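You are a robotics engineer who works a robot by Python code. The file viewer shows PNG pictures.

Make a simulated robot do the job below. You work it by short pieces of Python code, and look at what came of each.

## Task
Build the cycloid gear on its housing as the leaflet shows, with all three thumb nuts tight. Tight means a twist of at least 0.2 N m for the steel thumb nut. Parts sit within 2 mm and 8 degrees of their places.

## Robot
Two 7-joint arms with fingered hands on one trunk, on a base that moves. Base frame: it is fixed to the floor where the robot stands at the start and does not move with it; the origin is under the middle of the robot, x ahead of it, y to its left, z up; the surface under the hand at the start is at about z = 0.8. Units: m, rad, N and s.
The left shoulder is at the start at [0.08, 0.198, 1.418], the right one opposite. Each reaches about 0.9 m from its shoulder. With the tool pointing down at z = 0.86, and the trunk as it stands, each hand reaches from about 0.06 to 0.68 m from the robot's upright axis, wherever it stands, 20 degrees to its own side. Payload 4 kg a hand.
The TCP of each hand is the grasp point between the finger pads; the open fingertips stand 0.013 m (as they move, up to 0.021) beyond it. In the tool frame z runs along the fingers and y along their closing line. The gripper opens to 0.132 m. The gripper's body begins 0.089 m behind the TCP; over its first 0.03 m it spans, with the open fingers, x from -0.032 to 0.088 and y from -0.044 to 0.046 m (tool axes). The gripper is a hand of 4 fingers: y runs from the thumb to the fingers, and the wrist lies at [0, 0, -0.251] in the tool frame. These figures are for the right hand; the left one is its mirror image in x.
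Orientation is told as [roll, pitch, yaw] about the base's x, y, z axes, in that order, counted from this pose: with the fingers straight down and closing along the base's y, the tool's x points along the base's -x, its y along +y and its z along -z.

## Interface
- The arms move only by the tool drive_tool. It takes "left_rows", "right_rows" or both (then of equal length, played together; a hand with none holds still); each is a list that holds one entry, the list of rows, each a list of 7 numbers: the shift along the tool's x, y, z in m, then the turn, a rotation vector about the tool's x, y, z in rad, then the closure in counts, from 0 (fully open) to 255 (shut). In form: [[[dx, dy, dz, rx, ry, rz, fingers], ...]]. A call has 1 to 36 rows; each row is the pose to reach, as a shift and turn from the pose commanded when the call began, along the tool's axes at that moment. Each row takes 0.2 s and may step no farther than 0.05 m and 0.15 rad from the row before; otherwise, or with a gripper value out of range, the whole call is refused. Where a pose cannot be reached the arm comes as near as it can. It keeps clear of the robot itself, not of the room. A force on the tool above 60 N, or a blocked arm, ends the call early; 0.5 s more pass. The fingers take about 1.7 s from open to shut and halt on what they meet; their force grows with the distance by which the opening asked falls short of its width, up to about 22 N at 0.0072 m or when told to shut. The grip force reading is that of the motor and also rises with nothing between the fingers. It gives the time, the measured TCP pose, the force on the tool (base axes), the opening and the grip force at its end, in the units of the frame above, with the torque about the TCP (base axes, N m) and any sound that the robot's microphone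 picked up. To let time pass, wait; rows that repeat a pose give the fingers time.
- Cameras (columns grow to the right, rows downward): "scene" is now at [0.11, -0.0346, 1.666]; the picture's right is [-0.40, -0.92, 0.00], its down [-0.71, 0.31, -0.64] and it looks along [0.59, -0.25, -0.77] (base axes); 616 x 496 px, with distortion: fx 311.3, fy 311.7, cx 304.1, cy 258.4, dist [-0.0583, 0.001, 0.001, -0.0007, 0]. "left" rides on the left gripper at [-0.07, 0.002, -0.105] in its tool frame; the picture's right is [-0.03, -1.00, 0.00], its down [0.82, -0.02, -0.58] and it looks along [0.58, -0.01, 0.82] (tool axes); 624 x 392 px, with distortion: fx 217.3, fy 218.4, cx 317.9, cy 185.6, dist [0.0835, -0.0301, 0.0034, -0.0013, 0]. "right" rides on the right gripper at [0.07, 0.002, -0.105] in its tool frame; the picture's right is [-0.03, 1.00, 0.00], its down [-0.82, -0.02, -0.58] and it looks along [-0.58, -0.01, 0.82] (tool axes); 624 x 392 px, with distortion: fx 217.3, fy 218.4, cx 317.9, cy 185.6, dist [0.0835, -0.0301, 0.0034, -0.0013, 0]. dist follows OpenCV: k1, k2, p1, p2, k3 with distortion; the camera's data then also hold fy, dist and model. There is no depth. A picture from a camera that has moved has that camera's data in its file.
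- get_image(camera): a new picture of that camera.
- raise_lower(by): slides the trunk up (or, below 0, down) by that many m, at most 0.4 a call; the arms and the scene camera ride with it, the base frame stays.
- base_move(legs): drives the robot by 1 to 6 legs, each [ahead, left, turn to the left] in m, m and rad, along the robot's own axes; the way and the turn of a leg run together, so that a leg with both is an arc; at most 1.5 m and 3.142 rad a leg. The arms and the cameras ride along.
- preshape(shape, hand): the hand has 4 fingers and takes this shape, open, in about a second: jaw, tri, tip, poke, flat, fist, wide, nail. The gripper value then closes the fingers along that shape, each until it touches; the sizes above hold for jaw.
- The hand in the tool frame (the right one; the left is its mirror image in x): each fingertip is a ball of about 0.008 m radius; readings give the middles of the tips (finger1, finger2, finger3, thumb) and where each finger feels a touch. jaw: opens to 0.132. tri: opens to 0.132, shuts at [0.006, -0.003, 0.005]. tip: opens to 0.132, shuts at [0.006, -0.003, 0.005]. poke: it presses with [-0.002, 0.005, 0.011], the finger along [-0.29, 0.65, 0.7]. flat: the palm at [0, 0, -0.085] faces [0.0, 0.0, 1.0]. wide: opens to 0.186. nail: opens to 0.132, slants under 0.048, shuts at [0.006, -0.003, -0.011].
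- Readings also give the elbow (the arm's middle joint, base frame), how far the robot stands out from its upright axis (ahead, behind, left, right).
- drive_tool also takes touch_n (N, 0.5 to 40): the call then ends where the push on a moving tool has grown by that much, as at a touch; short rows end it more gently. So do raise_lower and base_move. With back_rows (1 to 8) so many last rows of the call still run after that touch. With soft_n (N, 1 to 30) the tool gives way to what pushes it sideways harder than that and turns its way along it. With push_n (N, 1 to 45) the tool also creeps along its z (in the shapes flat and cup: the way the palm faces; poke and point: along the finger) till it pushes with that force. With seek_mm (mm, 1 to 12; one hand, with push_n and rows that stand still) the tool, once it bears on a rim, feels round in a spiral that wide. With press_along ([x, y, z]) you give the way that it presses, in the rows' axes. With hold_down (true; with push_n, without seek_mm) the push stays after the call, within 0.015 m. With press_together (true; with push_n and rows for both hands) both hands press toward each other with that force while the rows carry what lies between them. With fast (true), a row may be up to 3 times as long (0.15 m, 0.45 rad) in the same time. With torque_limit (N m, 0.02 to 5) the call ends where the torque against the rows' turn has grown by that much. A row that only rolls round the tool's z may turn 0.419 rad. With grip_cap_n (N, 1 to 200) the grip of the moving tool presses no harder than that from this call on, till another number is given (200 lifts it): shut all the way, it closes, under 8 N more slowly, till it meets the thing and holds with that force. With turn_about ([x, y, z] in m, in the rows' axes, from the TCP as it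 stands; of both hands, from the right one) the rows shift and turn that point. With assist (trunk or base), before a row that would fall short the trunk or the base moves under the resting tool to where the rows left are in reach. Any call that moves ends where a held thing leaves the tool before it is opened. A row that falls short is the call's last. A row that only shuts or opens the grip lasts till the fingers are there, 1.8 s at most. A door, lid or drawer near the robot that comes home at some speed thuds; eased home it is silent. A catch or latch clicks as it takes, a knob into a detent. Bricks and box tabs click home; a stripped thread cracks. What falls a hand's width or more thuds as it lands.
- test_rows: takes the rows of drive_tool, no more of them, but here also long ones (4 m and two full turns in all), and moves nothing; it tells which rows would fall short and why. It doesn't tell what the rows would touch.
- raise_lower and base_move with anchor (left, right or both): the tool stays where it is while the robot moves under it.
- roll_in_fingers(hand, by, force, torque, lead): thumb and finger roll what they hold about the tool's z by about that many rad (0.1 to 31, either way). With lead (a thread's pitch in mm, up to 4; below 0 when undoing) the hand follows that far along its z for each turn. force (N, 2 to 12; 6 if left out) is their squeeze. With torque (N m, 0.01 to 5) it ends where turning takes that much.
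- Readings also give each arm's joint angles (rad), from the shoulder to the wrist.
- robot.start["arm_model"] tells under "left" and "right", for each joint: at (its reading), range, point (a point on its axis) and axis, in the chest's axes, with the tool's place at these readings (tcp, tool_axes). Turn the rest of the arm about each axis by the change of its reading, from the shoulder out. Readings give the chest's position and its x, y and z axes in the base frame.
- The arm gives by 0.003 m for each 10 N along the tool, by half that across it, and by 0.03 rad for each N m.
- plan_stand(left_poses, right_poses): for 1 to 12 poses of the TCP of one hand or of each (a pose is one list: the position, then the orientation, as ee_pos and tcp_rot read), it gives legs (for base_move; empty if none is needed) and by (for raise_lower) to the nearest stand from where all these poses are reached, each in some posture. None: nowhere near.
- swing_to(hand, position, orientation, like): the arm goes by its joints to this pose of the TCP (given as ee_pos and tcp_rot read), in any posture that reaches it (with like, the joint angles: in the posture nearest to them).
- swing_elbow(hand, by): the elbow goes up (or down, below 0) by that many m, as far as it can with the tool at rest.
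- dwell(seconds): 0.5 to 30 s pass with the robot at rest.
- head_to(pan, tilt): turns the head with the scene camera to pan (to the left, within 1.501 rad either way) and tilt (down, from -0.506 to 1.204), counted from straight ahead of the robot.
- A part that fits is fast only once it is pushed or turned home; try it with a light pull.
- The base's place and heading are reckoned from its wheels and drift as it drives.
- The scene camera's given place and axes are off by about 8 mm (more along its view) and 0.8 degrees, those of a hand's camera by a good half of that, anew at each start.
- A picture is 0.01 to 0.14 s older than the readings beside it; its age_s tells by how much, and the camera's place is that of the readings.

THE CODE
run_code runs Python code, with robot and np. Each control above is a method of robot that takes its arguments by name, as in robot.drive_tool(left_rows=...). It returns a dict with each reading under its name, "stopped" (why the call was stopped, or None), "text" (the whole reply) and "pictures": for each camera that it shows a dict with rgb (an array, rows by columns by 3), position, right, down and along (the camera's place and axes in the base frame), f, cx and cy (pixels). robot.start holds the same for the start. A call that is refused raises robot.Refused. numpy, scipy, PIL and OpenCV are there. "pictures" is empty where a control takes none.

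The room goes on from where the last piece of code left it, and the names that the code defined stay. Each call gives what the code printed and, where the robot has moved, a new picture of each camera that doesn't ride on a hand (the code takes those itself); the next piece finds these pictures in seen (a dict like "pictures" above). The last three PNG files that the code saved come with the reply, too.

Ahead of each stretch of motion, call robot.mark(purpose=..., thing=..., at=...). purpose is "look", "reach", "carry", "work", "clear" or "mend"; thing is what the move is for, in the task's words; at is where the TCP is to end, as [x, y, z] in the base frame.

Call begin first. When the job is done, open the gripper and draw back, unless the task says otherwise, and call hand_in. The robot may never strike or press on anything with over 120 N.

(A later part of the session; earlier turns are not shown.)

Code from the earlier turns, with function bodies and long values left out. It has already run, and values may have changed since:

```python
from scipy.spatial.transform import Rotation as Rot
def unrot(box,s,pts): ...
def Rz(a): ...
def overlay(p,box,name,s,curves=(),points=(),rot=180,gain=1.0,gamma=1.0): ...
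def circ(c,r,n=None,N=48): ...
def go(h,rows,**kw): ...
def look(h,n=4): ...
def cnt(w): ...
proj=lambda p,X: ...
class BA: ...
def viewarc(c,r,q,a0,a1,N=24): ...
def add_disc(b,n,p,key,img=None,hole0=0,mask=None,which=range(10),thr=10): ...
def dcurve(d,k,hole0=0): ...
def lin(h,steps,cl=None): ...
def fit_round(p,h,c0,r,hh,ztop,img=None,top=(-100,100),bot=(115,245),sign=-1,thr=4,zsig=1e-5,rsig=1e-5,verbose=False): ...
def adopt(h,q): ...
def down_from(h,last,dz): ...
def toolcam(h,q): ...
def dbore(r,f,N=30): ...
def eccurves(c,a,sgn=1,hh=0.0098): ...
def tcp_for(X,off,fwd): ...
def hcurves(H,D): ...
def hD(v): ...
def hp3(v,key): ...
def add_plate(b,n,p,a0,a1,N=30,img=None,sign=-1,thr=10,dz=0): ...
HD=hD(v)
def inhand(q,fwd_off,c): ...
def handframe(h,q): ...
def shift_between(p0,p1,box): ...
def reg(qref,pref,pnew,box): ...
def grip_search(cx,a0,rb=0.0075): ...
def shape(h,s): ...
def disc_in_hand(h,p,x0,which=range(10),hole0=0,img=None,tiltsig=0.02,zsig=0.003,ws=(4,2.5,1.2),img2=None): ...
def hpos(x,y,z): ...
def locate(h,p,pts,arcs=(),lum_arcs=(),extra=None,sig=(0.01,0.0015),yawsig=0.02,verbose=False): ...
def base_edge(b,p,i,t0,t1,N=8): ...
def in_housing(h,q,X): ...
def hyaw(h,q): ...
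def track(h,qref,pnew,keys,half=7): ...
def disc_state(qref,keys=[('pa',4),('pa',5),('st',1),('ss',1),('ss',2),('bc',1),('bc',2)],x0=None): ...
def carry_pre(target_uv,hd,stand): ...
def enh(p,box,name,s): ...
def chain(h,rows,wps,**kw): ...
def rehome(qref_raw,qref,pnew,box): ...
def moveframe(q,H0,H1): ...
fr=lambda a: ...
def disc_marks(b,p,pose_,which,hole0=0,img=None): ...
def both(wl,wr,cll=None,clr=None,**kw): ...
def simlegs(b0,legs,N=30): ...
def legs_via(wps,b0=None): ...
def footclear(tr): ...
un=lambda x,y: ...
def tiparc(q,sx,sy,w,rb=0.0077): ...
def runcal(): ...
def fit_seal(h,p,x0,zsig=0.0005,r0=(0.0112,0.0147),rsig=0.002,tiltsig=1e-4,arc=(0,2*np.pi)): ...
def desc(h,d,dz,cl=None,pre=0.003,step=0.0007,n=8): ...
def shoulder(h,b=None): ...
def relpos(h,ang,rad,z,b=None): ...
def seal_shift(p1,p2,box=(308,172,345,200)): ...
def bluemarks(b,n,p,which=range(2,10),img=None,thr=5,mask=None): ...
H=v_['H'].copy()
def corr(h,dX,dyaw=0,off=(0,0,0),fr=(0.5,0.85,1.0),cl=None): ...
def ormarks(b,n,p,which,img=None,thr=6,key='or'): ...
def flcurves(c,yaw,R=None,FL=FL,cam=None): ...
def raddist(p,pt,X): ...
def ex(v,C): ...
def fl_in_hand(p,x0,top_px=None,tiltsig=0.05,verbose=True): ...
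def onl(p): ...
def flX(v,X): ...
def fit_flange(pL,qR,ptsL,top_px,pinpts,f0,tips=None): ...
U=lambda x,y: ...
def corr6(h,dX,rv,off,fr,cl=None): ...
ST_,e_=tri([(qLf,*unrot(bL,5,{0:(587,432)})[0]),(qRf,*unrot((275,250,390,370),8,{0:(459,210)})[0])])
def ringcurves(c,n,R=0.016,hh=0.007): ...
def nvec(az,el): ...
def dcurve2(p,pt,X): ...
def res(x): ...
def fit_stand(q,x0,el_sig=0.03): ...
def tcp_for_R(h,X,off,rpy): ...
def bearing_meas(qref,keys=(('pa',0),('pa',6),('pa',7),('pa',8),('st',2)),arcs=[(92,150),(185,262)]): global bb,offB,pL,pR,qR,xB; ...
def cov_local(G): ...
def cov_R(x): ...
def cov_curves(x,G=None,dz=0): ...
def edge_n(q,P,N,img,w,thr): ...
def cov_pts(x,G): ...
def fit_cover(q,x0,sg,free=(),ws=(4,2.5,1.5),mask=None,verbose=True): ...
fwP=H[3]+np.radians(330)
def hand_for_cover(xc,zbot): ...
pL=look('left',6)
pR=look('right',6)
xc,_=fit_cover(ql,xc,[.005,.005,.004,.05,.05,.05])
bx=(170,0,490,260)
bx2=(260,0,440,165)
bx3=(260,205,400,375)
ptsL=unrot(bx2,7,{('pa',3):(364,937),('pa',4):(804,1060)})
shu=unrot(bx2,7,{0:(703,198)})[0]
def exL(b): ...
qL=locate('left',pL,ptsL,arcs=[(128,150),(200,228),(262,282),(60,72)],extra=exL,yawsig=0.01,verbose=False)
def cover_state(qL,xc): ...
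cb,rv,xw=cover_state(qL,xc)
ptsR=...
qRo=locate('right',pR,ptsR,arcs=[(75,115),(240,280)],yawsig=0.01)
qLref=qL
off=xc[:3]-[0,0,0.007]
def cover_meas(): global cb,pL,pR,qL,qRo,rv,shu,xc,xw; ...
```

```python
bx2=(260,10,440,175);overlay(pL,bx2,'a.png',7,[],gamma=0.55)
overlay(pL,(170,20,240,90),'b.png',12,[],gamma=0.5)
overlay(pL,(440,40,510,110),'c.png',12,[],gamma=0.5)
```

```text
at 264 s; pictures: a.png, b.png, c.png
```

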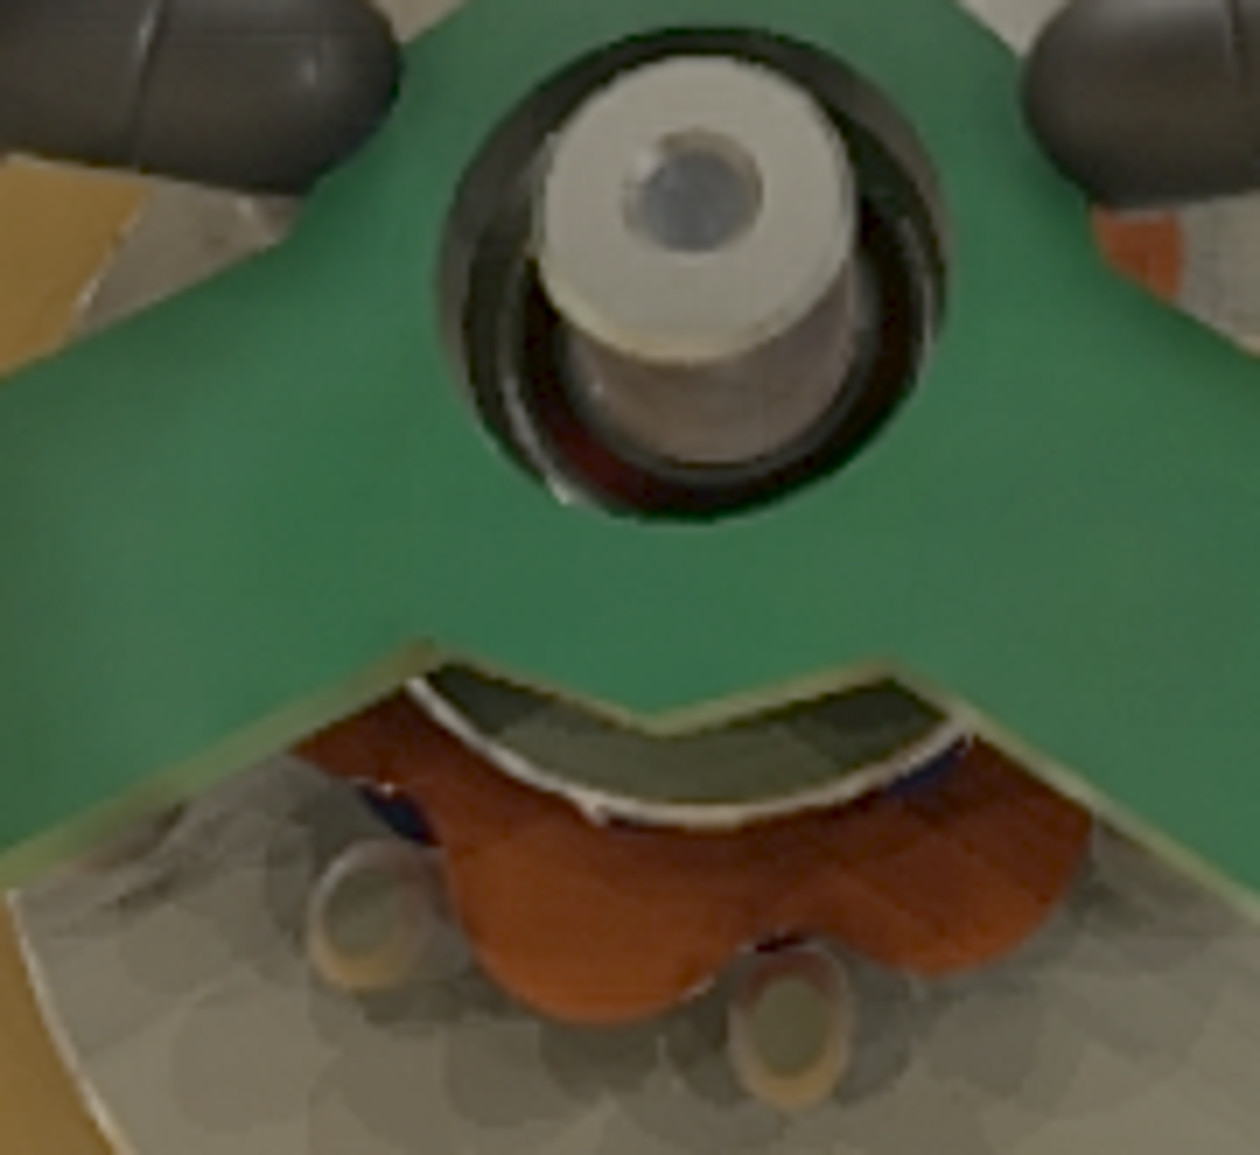

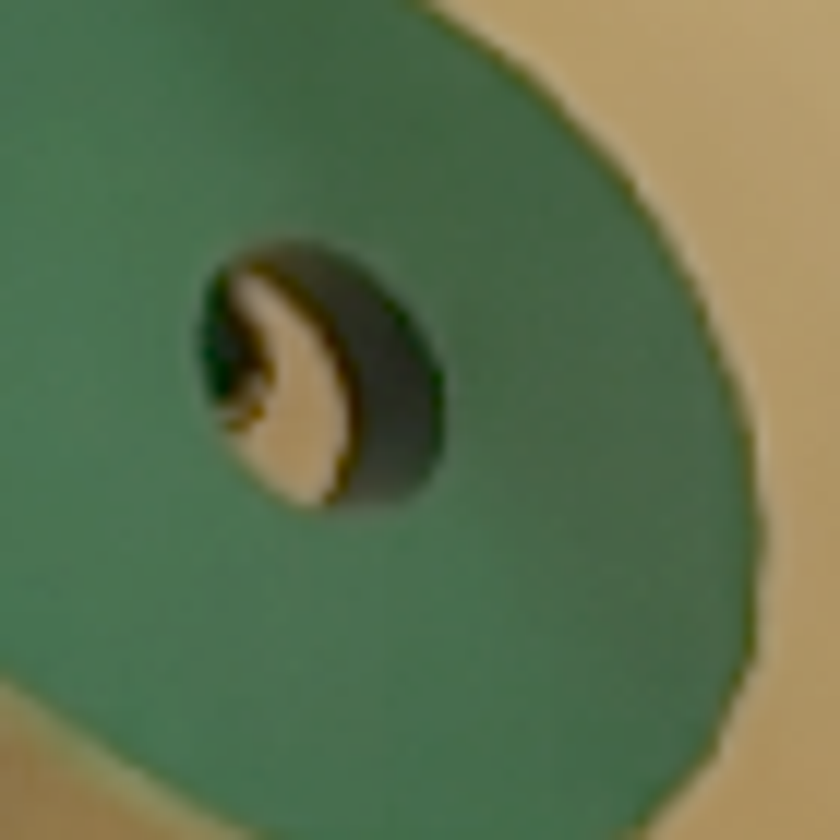

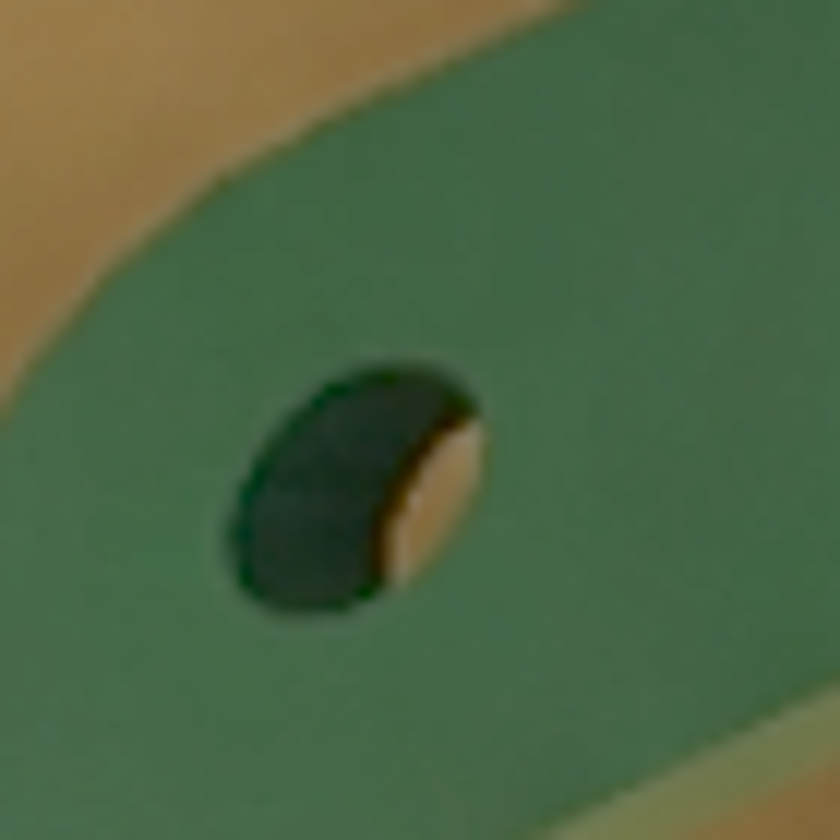

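```python
ptsL=unrot(bx2,7,{('pa',3):(368,916),('pa',4):(792,1024)})
shu=unrot(bx2,7,{0:(693,190)})[0]
qL=locate('left',pL,ptsL,arcs=[(128,155),(198,226),(258,284),(56,74),(8,18)],extra=exL,yawsig=0.005)
cb,rv,xw=cover_state(qL,xc)
overlay(qL,(170,0,490,260),'a.png',4,hcurves(H,HD)+[(circ(ST_,0.0088),(0,255,255)),(circ(hpos(0.0002,0.0006,0.026),0.031),(0,255,255))]+[(c,(255,255,0)) for c in cov_curves(xw,dz=-0.008)[2:]],gamma=0.6)
q=reg(qRo,qRo,pR,(275,215,385,255))
overlay(q,(265,275,400,375),'b.png',9,[c for c in hcurves(H,HD)[18:24]]+[(c,(255,255,0)) for c in cov_curves(xw)]+[(c,(0,255,255)) for c in cov_curves(xw,dz=-0.008)],gamma=0.65)
```

```text
located: d mm [-1.   0.2 -0.3  0.1  0.  -2.5] sd [0.12 0.19 0.25 1.4  1.46 3.3 ] pt res [ 0.6  1.1 -0.8 -0.5  0.4 -0.5]
cover bottom centre mm [-1.39  1.07 45.34] rotvec deg [-0.25  0.3  -0.16]
  shift [-0.1139 -0.0977] 0.994
at 264 s; pictures: a.png, b.png
```

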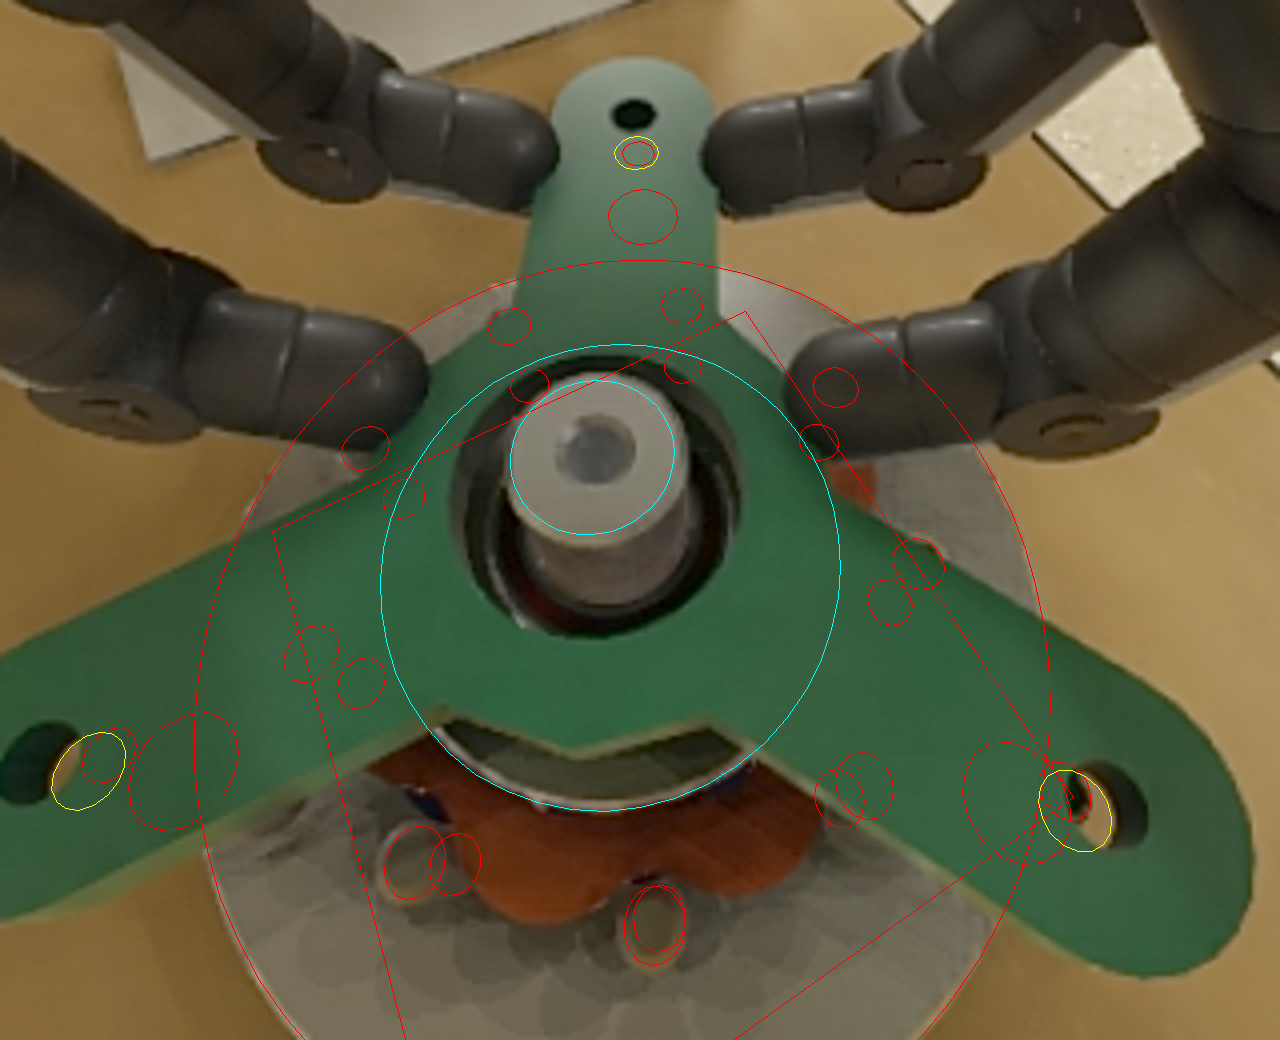

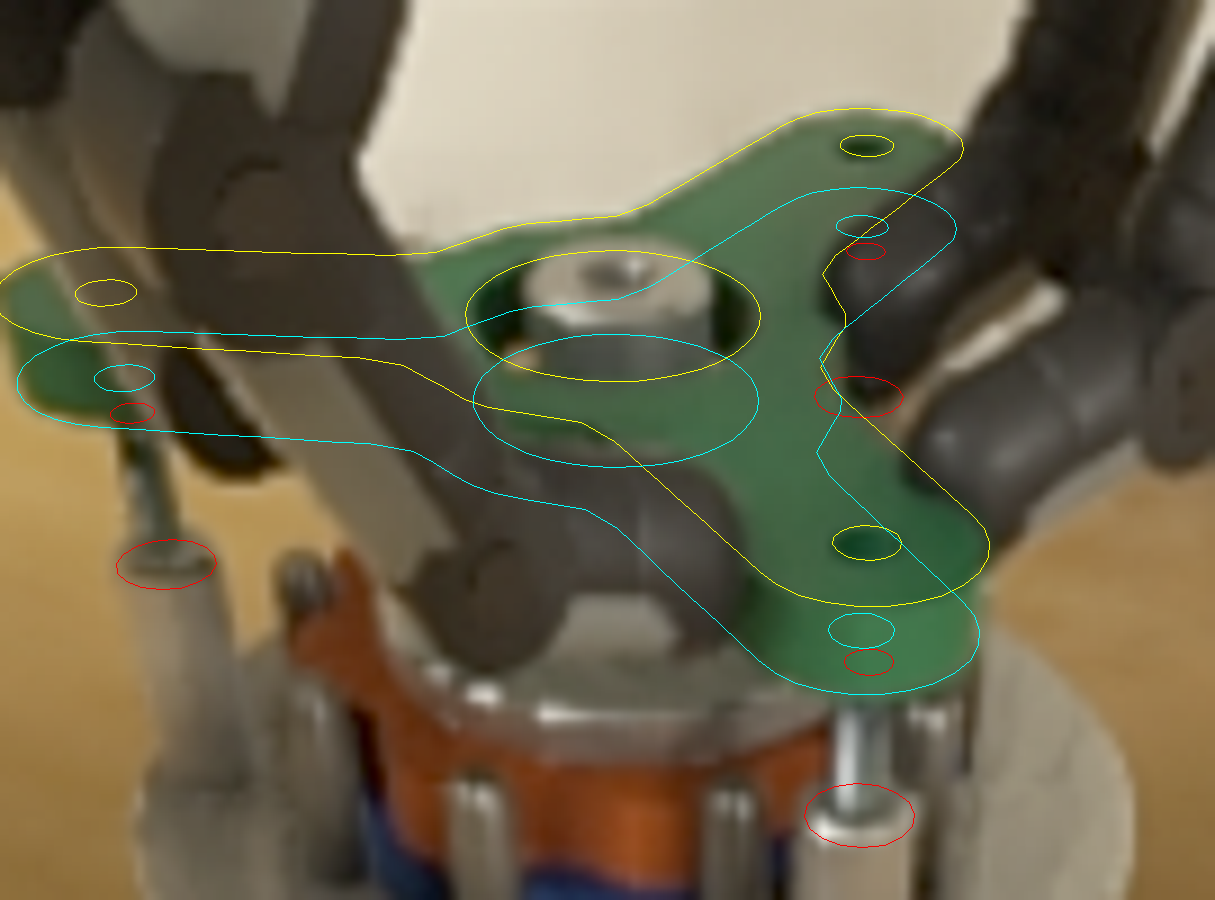

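```python
qLref=qL
r=go('left',corr6('left',[0.0001-cb[0],0.0002-cb[1],0],-rv*0.7,off,[(0.6,0.0003),(1,0.0008),(1,0.001)]),touch_n=3)
pL=look('left',6);pR=look('right',6)
xc,_=fit_cover(toolcam('left',pL),xc,[.005,.005,.004,.05,.05,.05])
overlay(pL,bx2,'a.png',7,[],gamma=0.55)
```

```text
t 265.0 stopped: None base [0.4403, 0.1332, -1.326]
  left [0.4751, -0.3221, 0.89] [-0.009, -0.029, 0.483] F [0.2, -0.5, 0.0] T [0.0, 0.02, 0.02] w 0.0387 g 12.0 q [-0.651, 0.054, 0.728, 0.941, 2.363, 2.161, 0.136]
  | left_touch: [[-0.0206, 0.0233, -0.0086], [0.0186, 0.0122, -0.01], [0.0176, -0.0124, -0.0112], [-0.0202, -0.0245, -0.0091]]
  | left joints allow a turn about the tool's z of: [3.316, -2.967]
  | stops so far: 1
  cmd [ 0.4747 -0.3221  0.8928] [-0.0192 -0.0293  0.4804] reading-cmd mm [ 0.4  0.  -2.8]
  cam-tool [ 0.4756 -0.3219  0.8905] [-0.0088 -0.0284  0.4809] minus cmd mm [ 0.9  0.2 -2.3]
  cam-tool [ 0.3167 -0.3137  0.8926] [-0.0007  0.0012 -0.0012] minus cmd mm [-2.2 -0.1 -2.4]
  cover [ -0.18 -29.82  11.55] yaw,tilts deg [89.01  1.72 -0.5 ] sd [0.07 0.03 0.05] [0.04 0.08 0.14] {} med 0.29 105
at 265 s; pictures: scene, a.png
```

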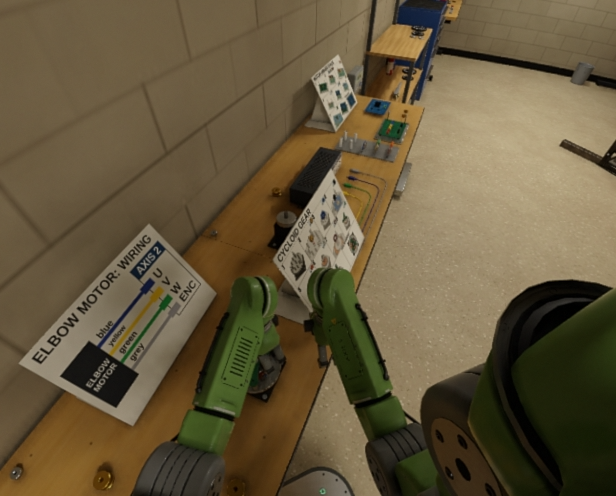

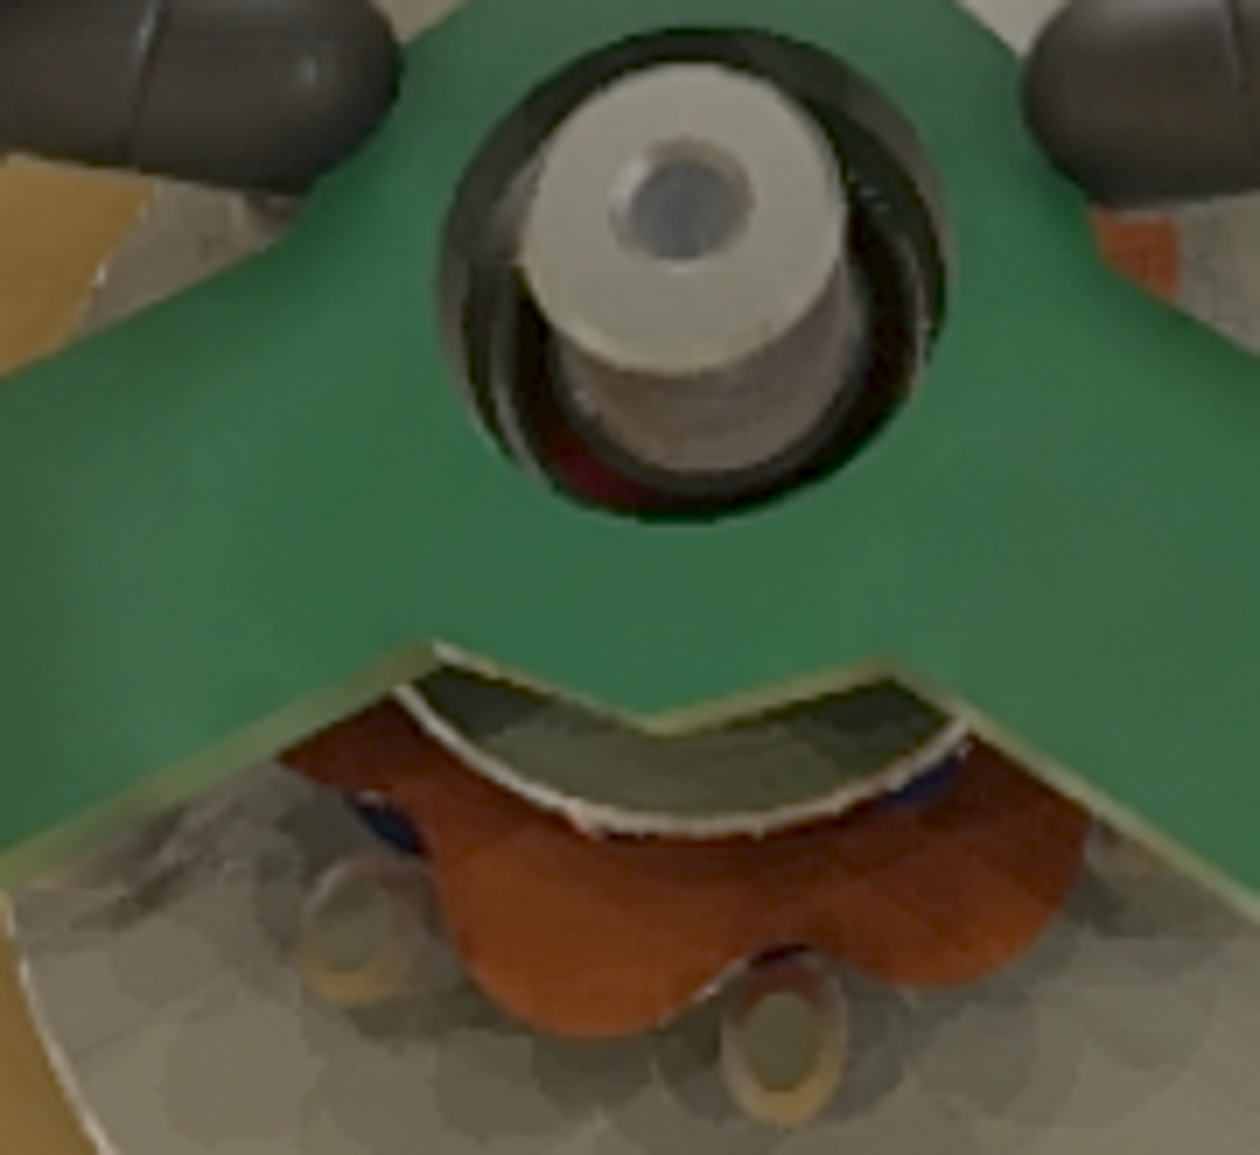

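```python
ptsL=unrot(bx2,7,{('pa',3):(358,931),('pa',4):(783,1041)})
shu=unrot(bx2,7,{0:(681,202)})[0]
qL=locate('left',pL,ptsL,arcs=[(128,155),(198,226),(258,284),(56,74),(8,18)],extra=exL,yawsig=0.005)
cb,rv,xw=cover_state(qL,xc)
overlay(qL,(170,0,490,260),'a.png',4,hcurves(H,HD)[18:]+[(circ(ST_,0.0088),(0,255,255))]+[(c,(255,255,0)) for c in cov_curves(xw,dz=-0.008)[2:]],gamma=0.6)
q=reg(qRo,qRo,pR,(275,215,385,255))
overlay(q,(265,275,400,375),'b.png',9,[c for c in hcurves(H,HD)[18:24]]+[(c,(255,255,0)) for c in cov_curves(xw)]+[(c,(0,255,255)) for c in cov_curves(xw,dz=-0.008)[2:]],gamma=0.65)
```

```text
located: d mm [-1.2 -1.2 -0.6  0.1  0.  -1.3] sd [0.12 0.18 0.22 1.39 1.44 3.21] pt res [ 0.9  0.9 -1.1 -0.5  0.3 -0.4]
cover bottom centre mm [-1.03  0.18 45.21] rotvec deg [-0.05 -0.08 -0.15]
  shift [-0.1436 -0.1255] 0.994
at 265 s; pictures: a.png, b.png
```

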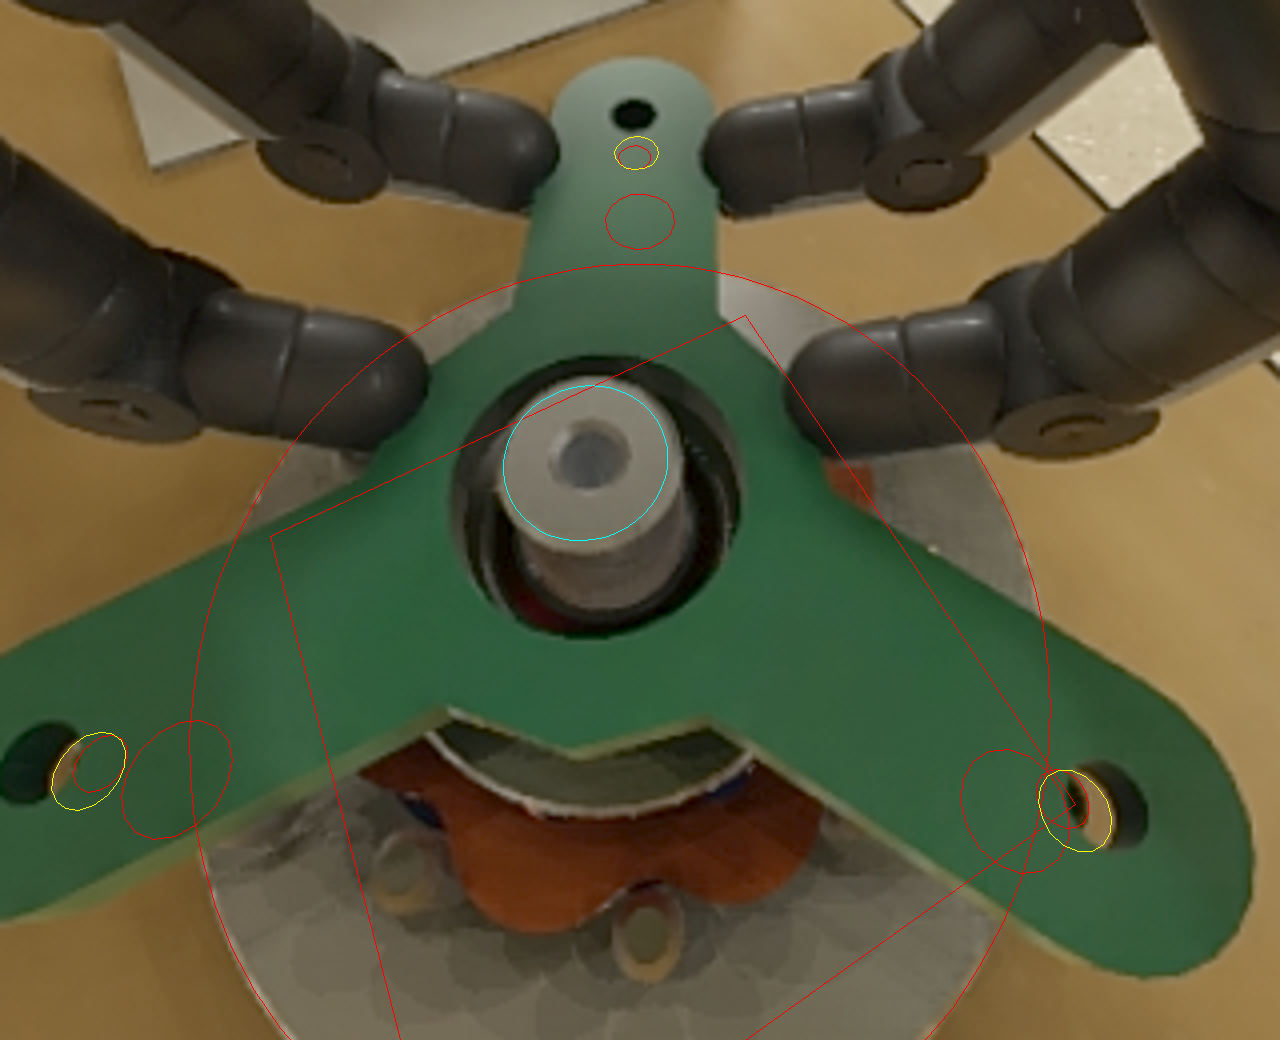

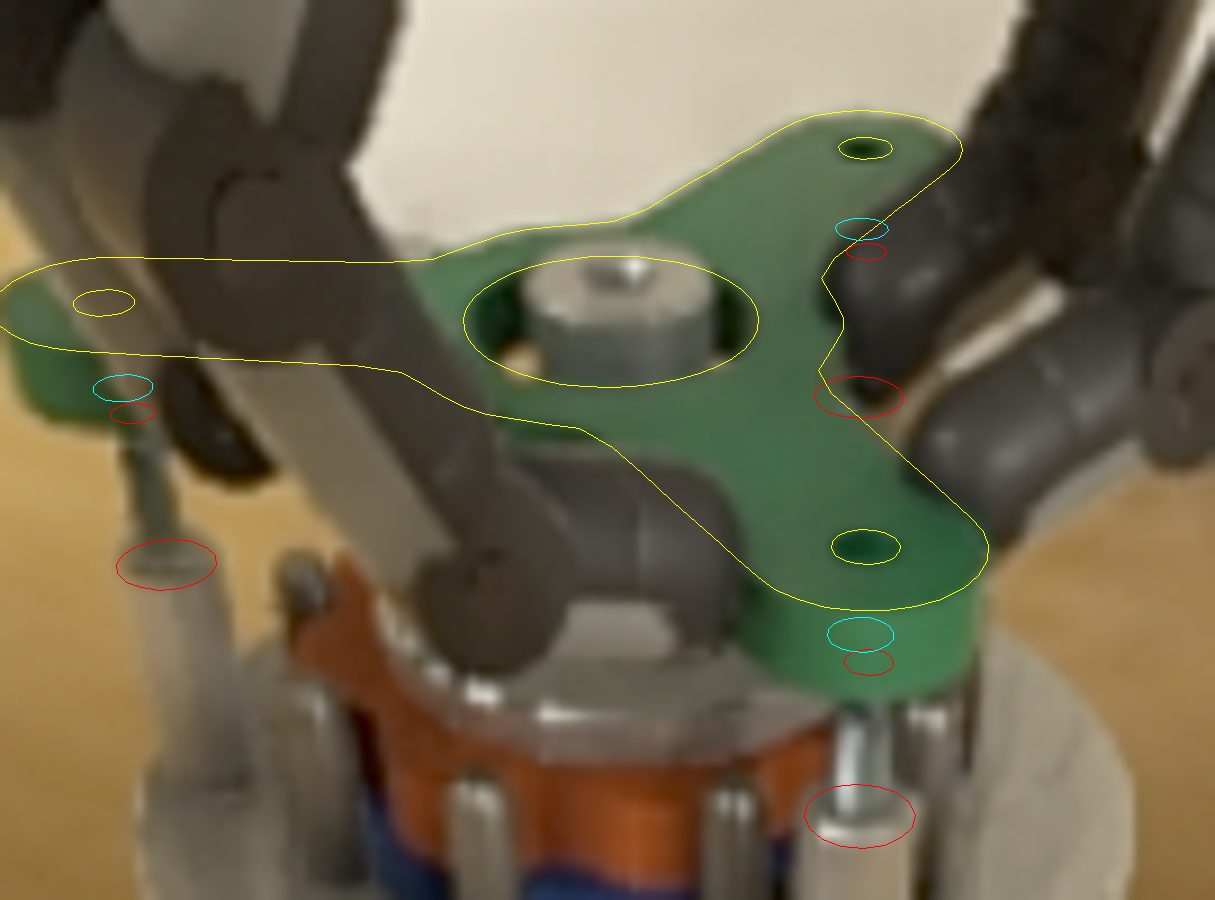

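```python
fr=[(0.8,0.0006),(1,0.0013),(1,0.002),(1,0.0028),(1,0.0036),(1,0.0046),(1,0.006),(1,0.0075),(1,0.009)]
r=go('left',corr6('left',[0.0007,0,0],[0,0,0.002],off,fr),touch_n=2.5)
pL=look('left',6);pR=look('right',6)
xc,_=fit_cover(toolcam('left',pL),xc,[.005,.005,.004,.05,.05,.05])
overlay(pL,(140,0,520,260),'a.png',3,[],gamma=0.55)
overlay(pR,(265,275,400,375),'b.png',9,[],gamma=0.65)
```

```text
t 267.1 stopped: None base [0.4403, 0.1332, -1.326]
  left [0.4746, -0.3236, 0.8818] [-0.009, -0.029, 0.483] F [-0.6, -0.6, -0.5] T [-0.03, 0.01, -0.01] w 0.0387 g 12.5 q [-0.651, 0.066, 0.698, 0.935, 2.382, 2.126, 0.157]
  | left_touch: [[-0.0201, 0.0227, -0.009], [0.0176, 0.0122, -0.0107], [0.017, -0.0126, -0.0111], [-0.0201, -0.0241, -0.0085]]
  | left joints allow a turn about the tool's z of: [3.316, -2.967]
  | stops so far: 1
  cmd [ 0.4743 -0.3227  0.8838] [-0.0192 -0.0293  0.4824] reading-cmd mm [ 0.3 -0.9 -2. ]
  cam-tool [ 0.4745 -0.3237  0.8813] [-0.0095 -0.0279  0.4816] minus cmd mm [ 0.1 -1.  -2.5]
  cam-tool [ 0.3167 -0.3137  0.8926] [-0.0006  0.0012 -0.0012] minus cmd mm [-2.2 -0.2 -2.4]
  cover [ -0.2  -29.84  11.55] yaw,tilts deg [89.01  1.73 -0.55] sd [0.07 0.03 0.05] [0.04 0.08 0.15] {} med 0.29 100
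at 267 s; pictures: scene, a.png, b.png
```

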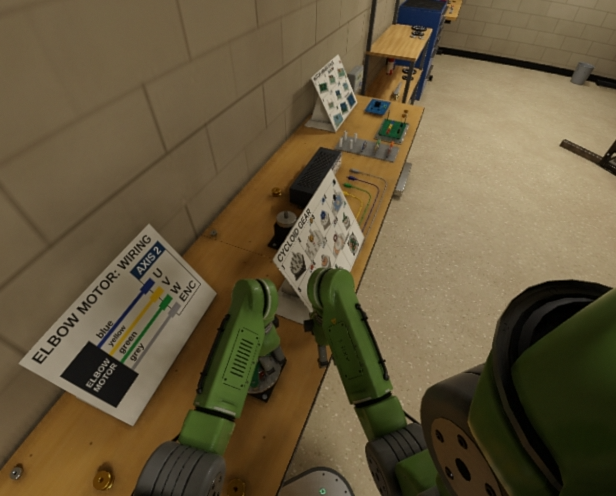

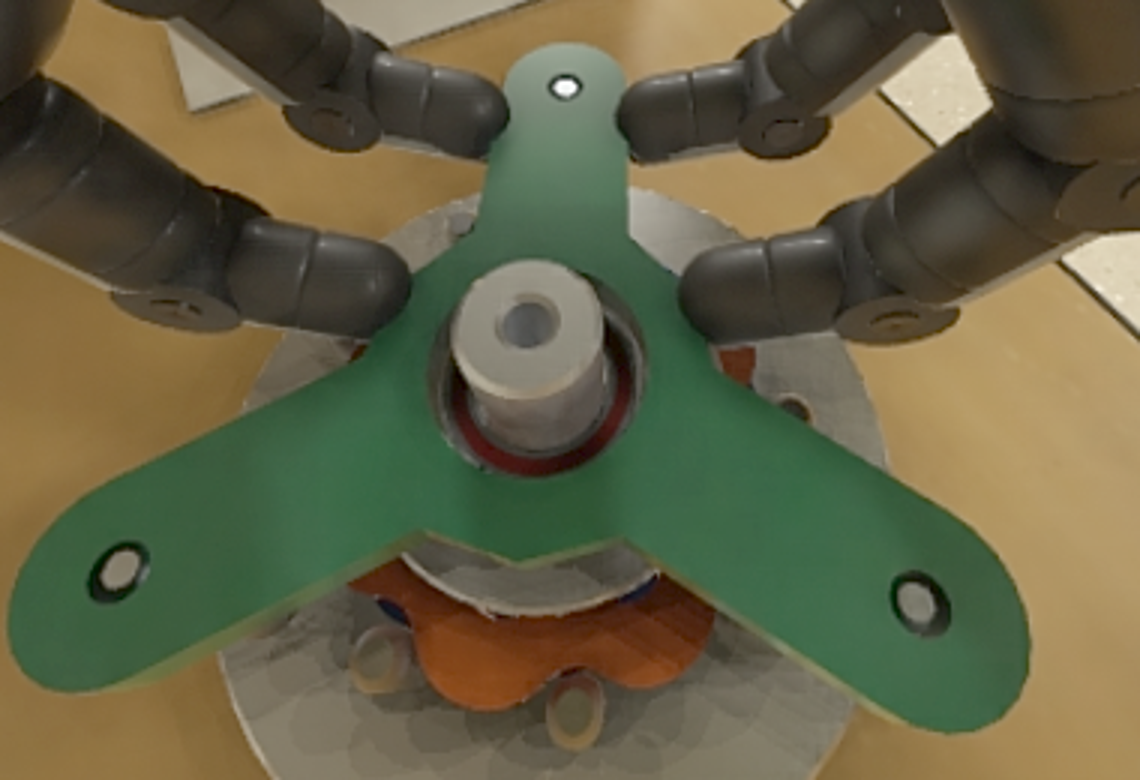

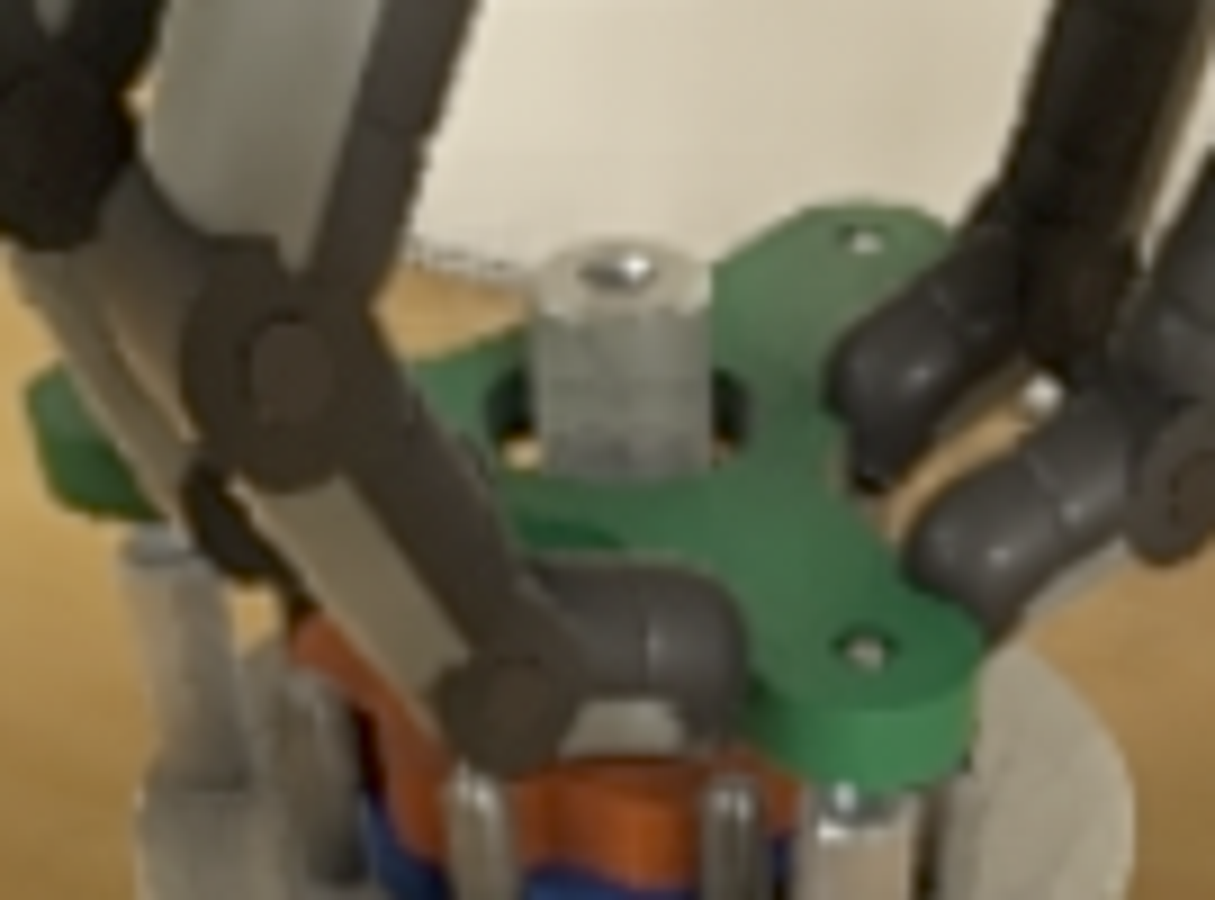

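```python
rows=lin('left',[[0,0,-z] for z in (0.0008,0.0016,0.0024,0.0032,0.0042,0.0055,0.0068,0.0078,0.0086,0.0094,0.0102,0.011)])
r=go('left',rows,touch_n=3.5)
pL=look('left',6);pR=look('right',6)
xc,_=fit_cover(toolcam('left',pL),xc,[.005,.005,.004,.05,.05,.05])
overlay(pL,(140,0,520,260),'a.png',3,[],gamma=0.55)
xs=np.r_[H[:2],H[2]+0.0342,fwP,0,0]
overlay(reg(qRo,qRo,pR,(275,215,385,255)),(265,275,400,375),'b.png',9,[(c,(255,255,0)) for c in cov_curves(xs)],gamma=0.65)
```

```text
t 269.4 stopped: stopped in row 9 (left hand): the force on the tool changed by as much as was asked; the commanded pose now lies on the row's line, as far along as the tool got base [0.4403, 0.1332, -1.326]
  left [0.475, -0.3224, 0.875] [-0.009, -0.027, 0.483] F [-0.4, -0.1, -0.2] T [-0.01, 0.09, 0.01] w 0.0385 g 12.1 q [-0.651, 0.072, 0.679, 0.934, 2.398, 2.101, 0.173]
  | left_touch: [[-0.0226, 0.0233, -0.0037], [0.0166, 0.0124, -0.0034], [0.0133, -0.0118, -0.004], [-0.0234, -0.0248, -0.0024]]
  | left joints allow a turn about the tool's z of: [3.316, -2.793]
  | stops so far: 1
  | stopped in row 9 (left hand): the force on the tool changed by as much as was asked; the commanded pose now lies on the row's line, as far along as the tool got
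  cam-tool [ 0.4736 -0.3234  0.8754] [-0.0104 -0.0265  0.481 ] minus cmd mm [-1.4 -1.   0.4]
  cam-tool [ 0.3166 -0.3137  0.8926] [-0.0006  0.0011 -0.0012] minus cmd mm [-2.3 -0.2 -2.4]
  cover [ -0.33 -30.05  11.38] yaw,tilts deg [88.83  1.14 -0.5 ] sd [0.11 0.04 0.06] [0.05 0.09 0.2 ] {} med 0.26 63
  shift [-0.0108  0.0129] 0.998
at 269 s; pictures: scene, a.png, b.png
```

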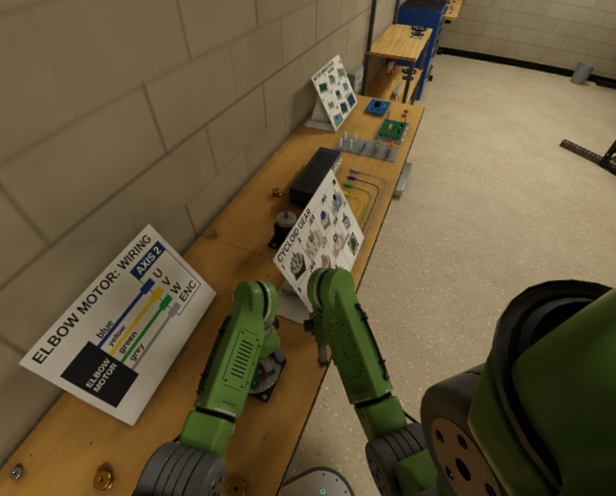

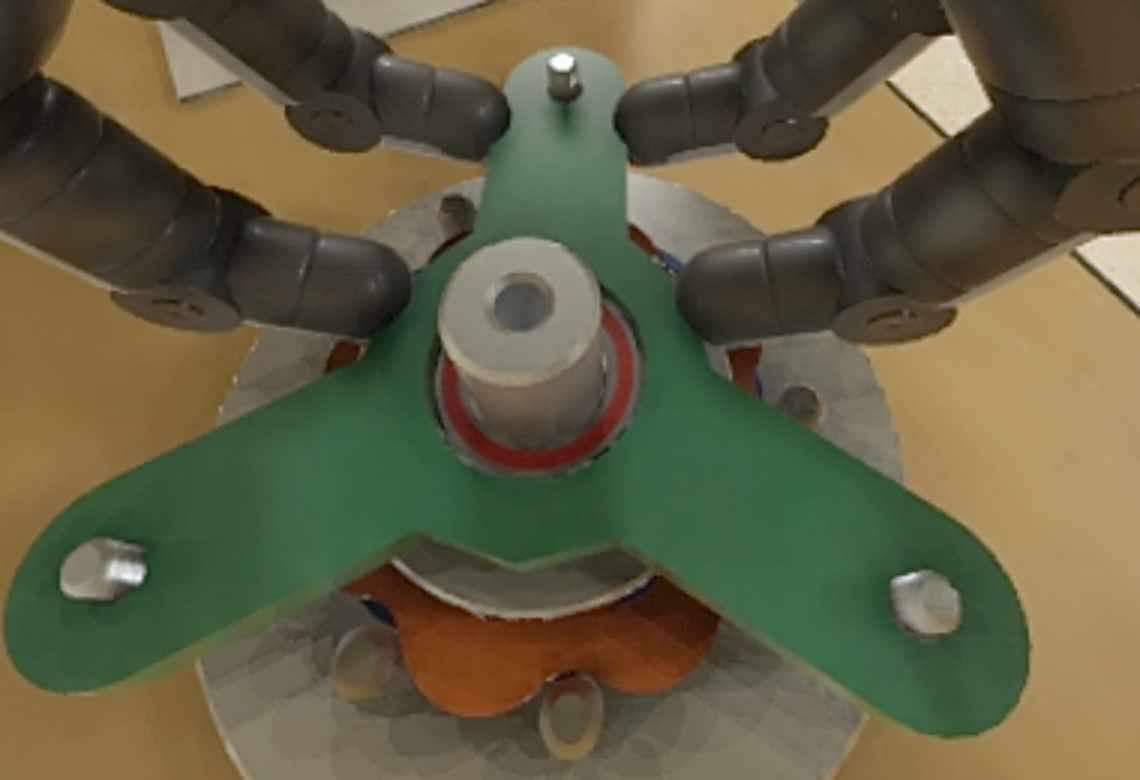

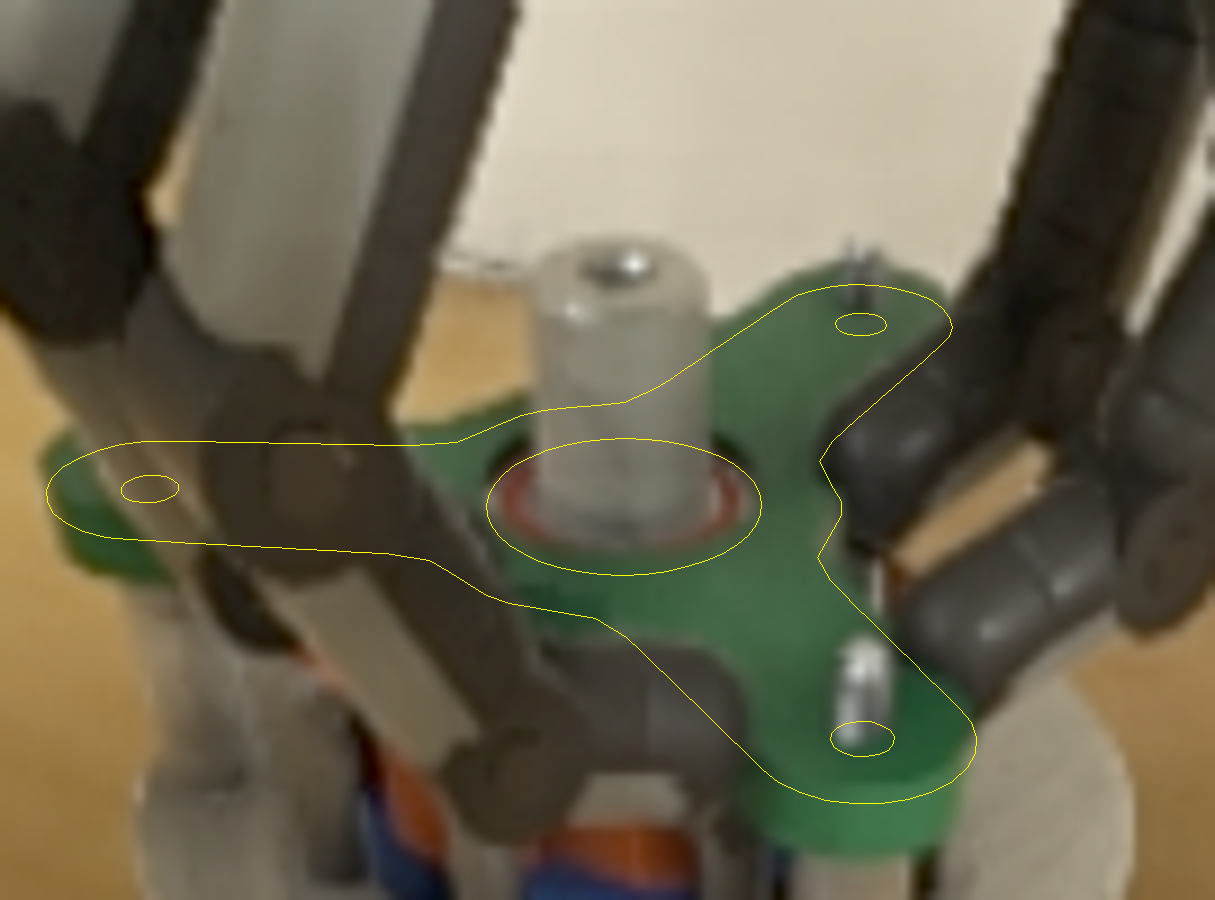

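```python
robot.mark(purpose="clear",thing="cover",at=[0.475,-0.3224,0.93])
rows=lin('left',[[0,0,0]],cl=cnt(0.044))+lin('left',[[0,0,0.0003]],cl=cnt(0.0485))+lin('left',[[0,0,0.002]],cl=cnt(0.0495))+lin('left',[[0,0,0.007]],cl=cnt(0.052))+lin('left',[[0,0,0.018]],cl=cnt(0.056))+lin('left',[[0,0,0.036],[0,0,0.05],[0,0,0.055]],cl=cnt(0.062))
r=go('left',rows)
pL=look('left',6);pR=look('right',6)
q=reg(qRo,qRo,pR,(275,215,385,255))
overlay(q,(265,275,400,375),'b.png',9,[(c,(255,255,0)) for c in cov_curves(xs)],gamma=0.65)
overlay(pL,(200,0,460,230),'a.png',4,[],gamma=0.6)
```

```text
t 273.2 stopped: None base [0.4403, 0.1332, -1.326]
  left [0.4753, -0.3215, 0.9298] [-0.014, -0.032, 0.483] F [-0.3, -0.1, -0.8] T [0.01, 0.01, -0.02] w 0.0618 g 0.1 q [-0.653, 0.023, 0.838, 0.951, 2.267, 2.306, 0.044]
  | left joints allow a turn about the tool's z of: [3.316, -3.142]
  | stops so far: 1
  cmd [ 0.475  -0.3224  0.93  ] [-0.009 -0.027  0.483] reading-cmd mm [ 0.3  0.9 -0.2]
  cam-tool [ 0.4746 -0.3221  0.9294] [-0.0115 -0.0283  0.4834] minus cmd mm [-0.4  0.3 -0.6]
  cam-tool [ 0.3167 -0.3137  0.8926] [-0.0006  0.0012 -0.0012] minus cmd mm [-2.2 -0.2 -2.4]
  shift [-0.0713 -0.122 ] 0.995
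at 273 s; pictures: scene, b.png, a.png
```

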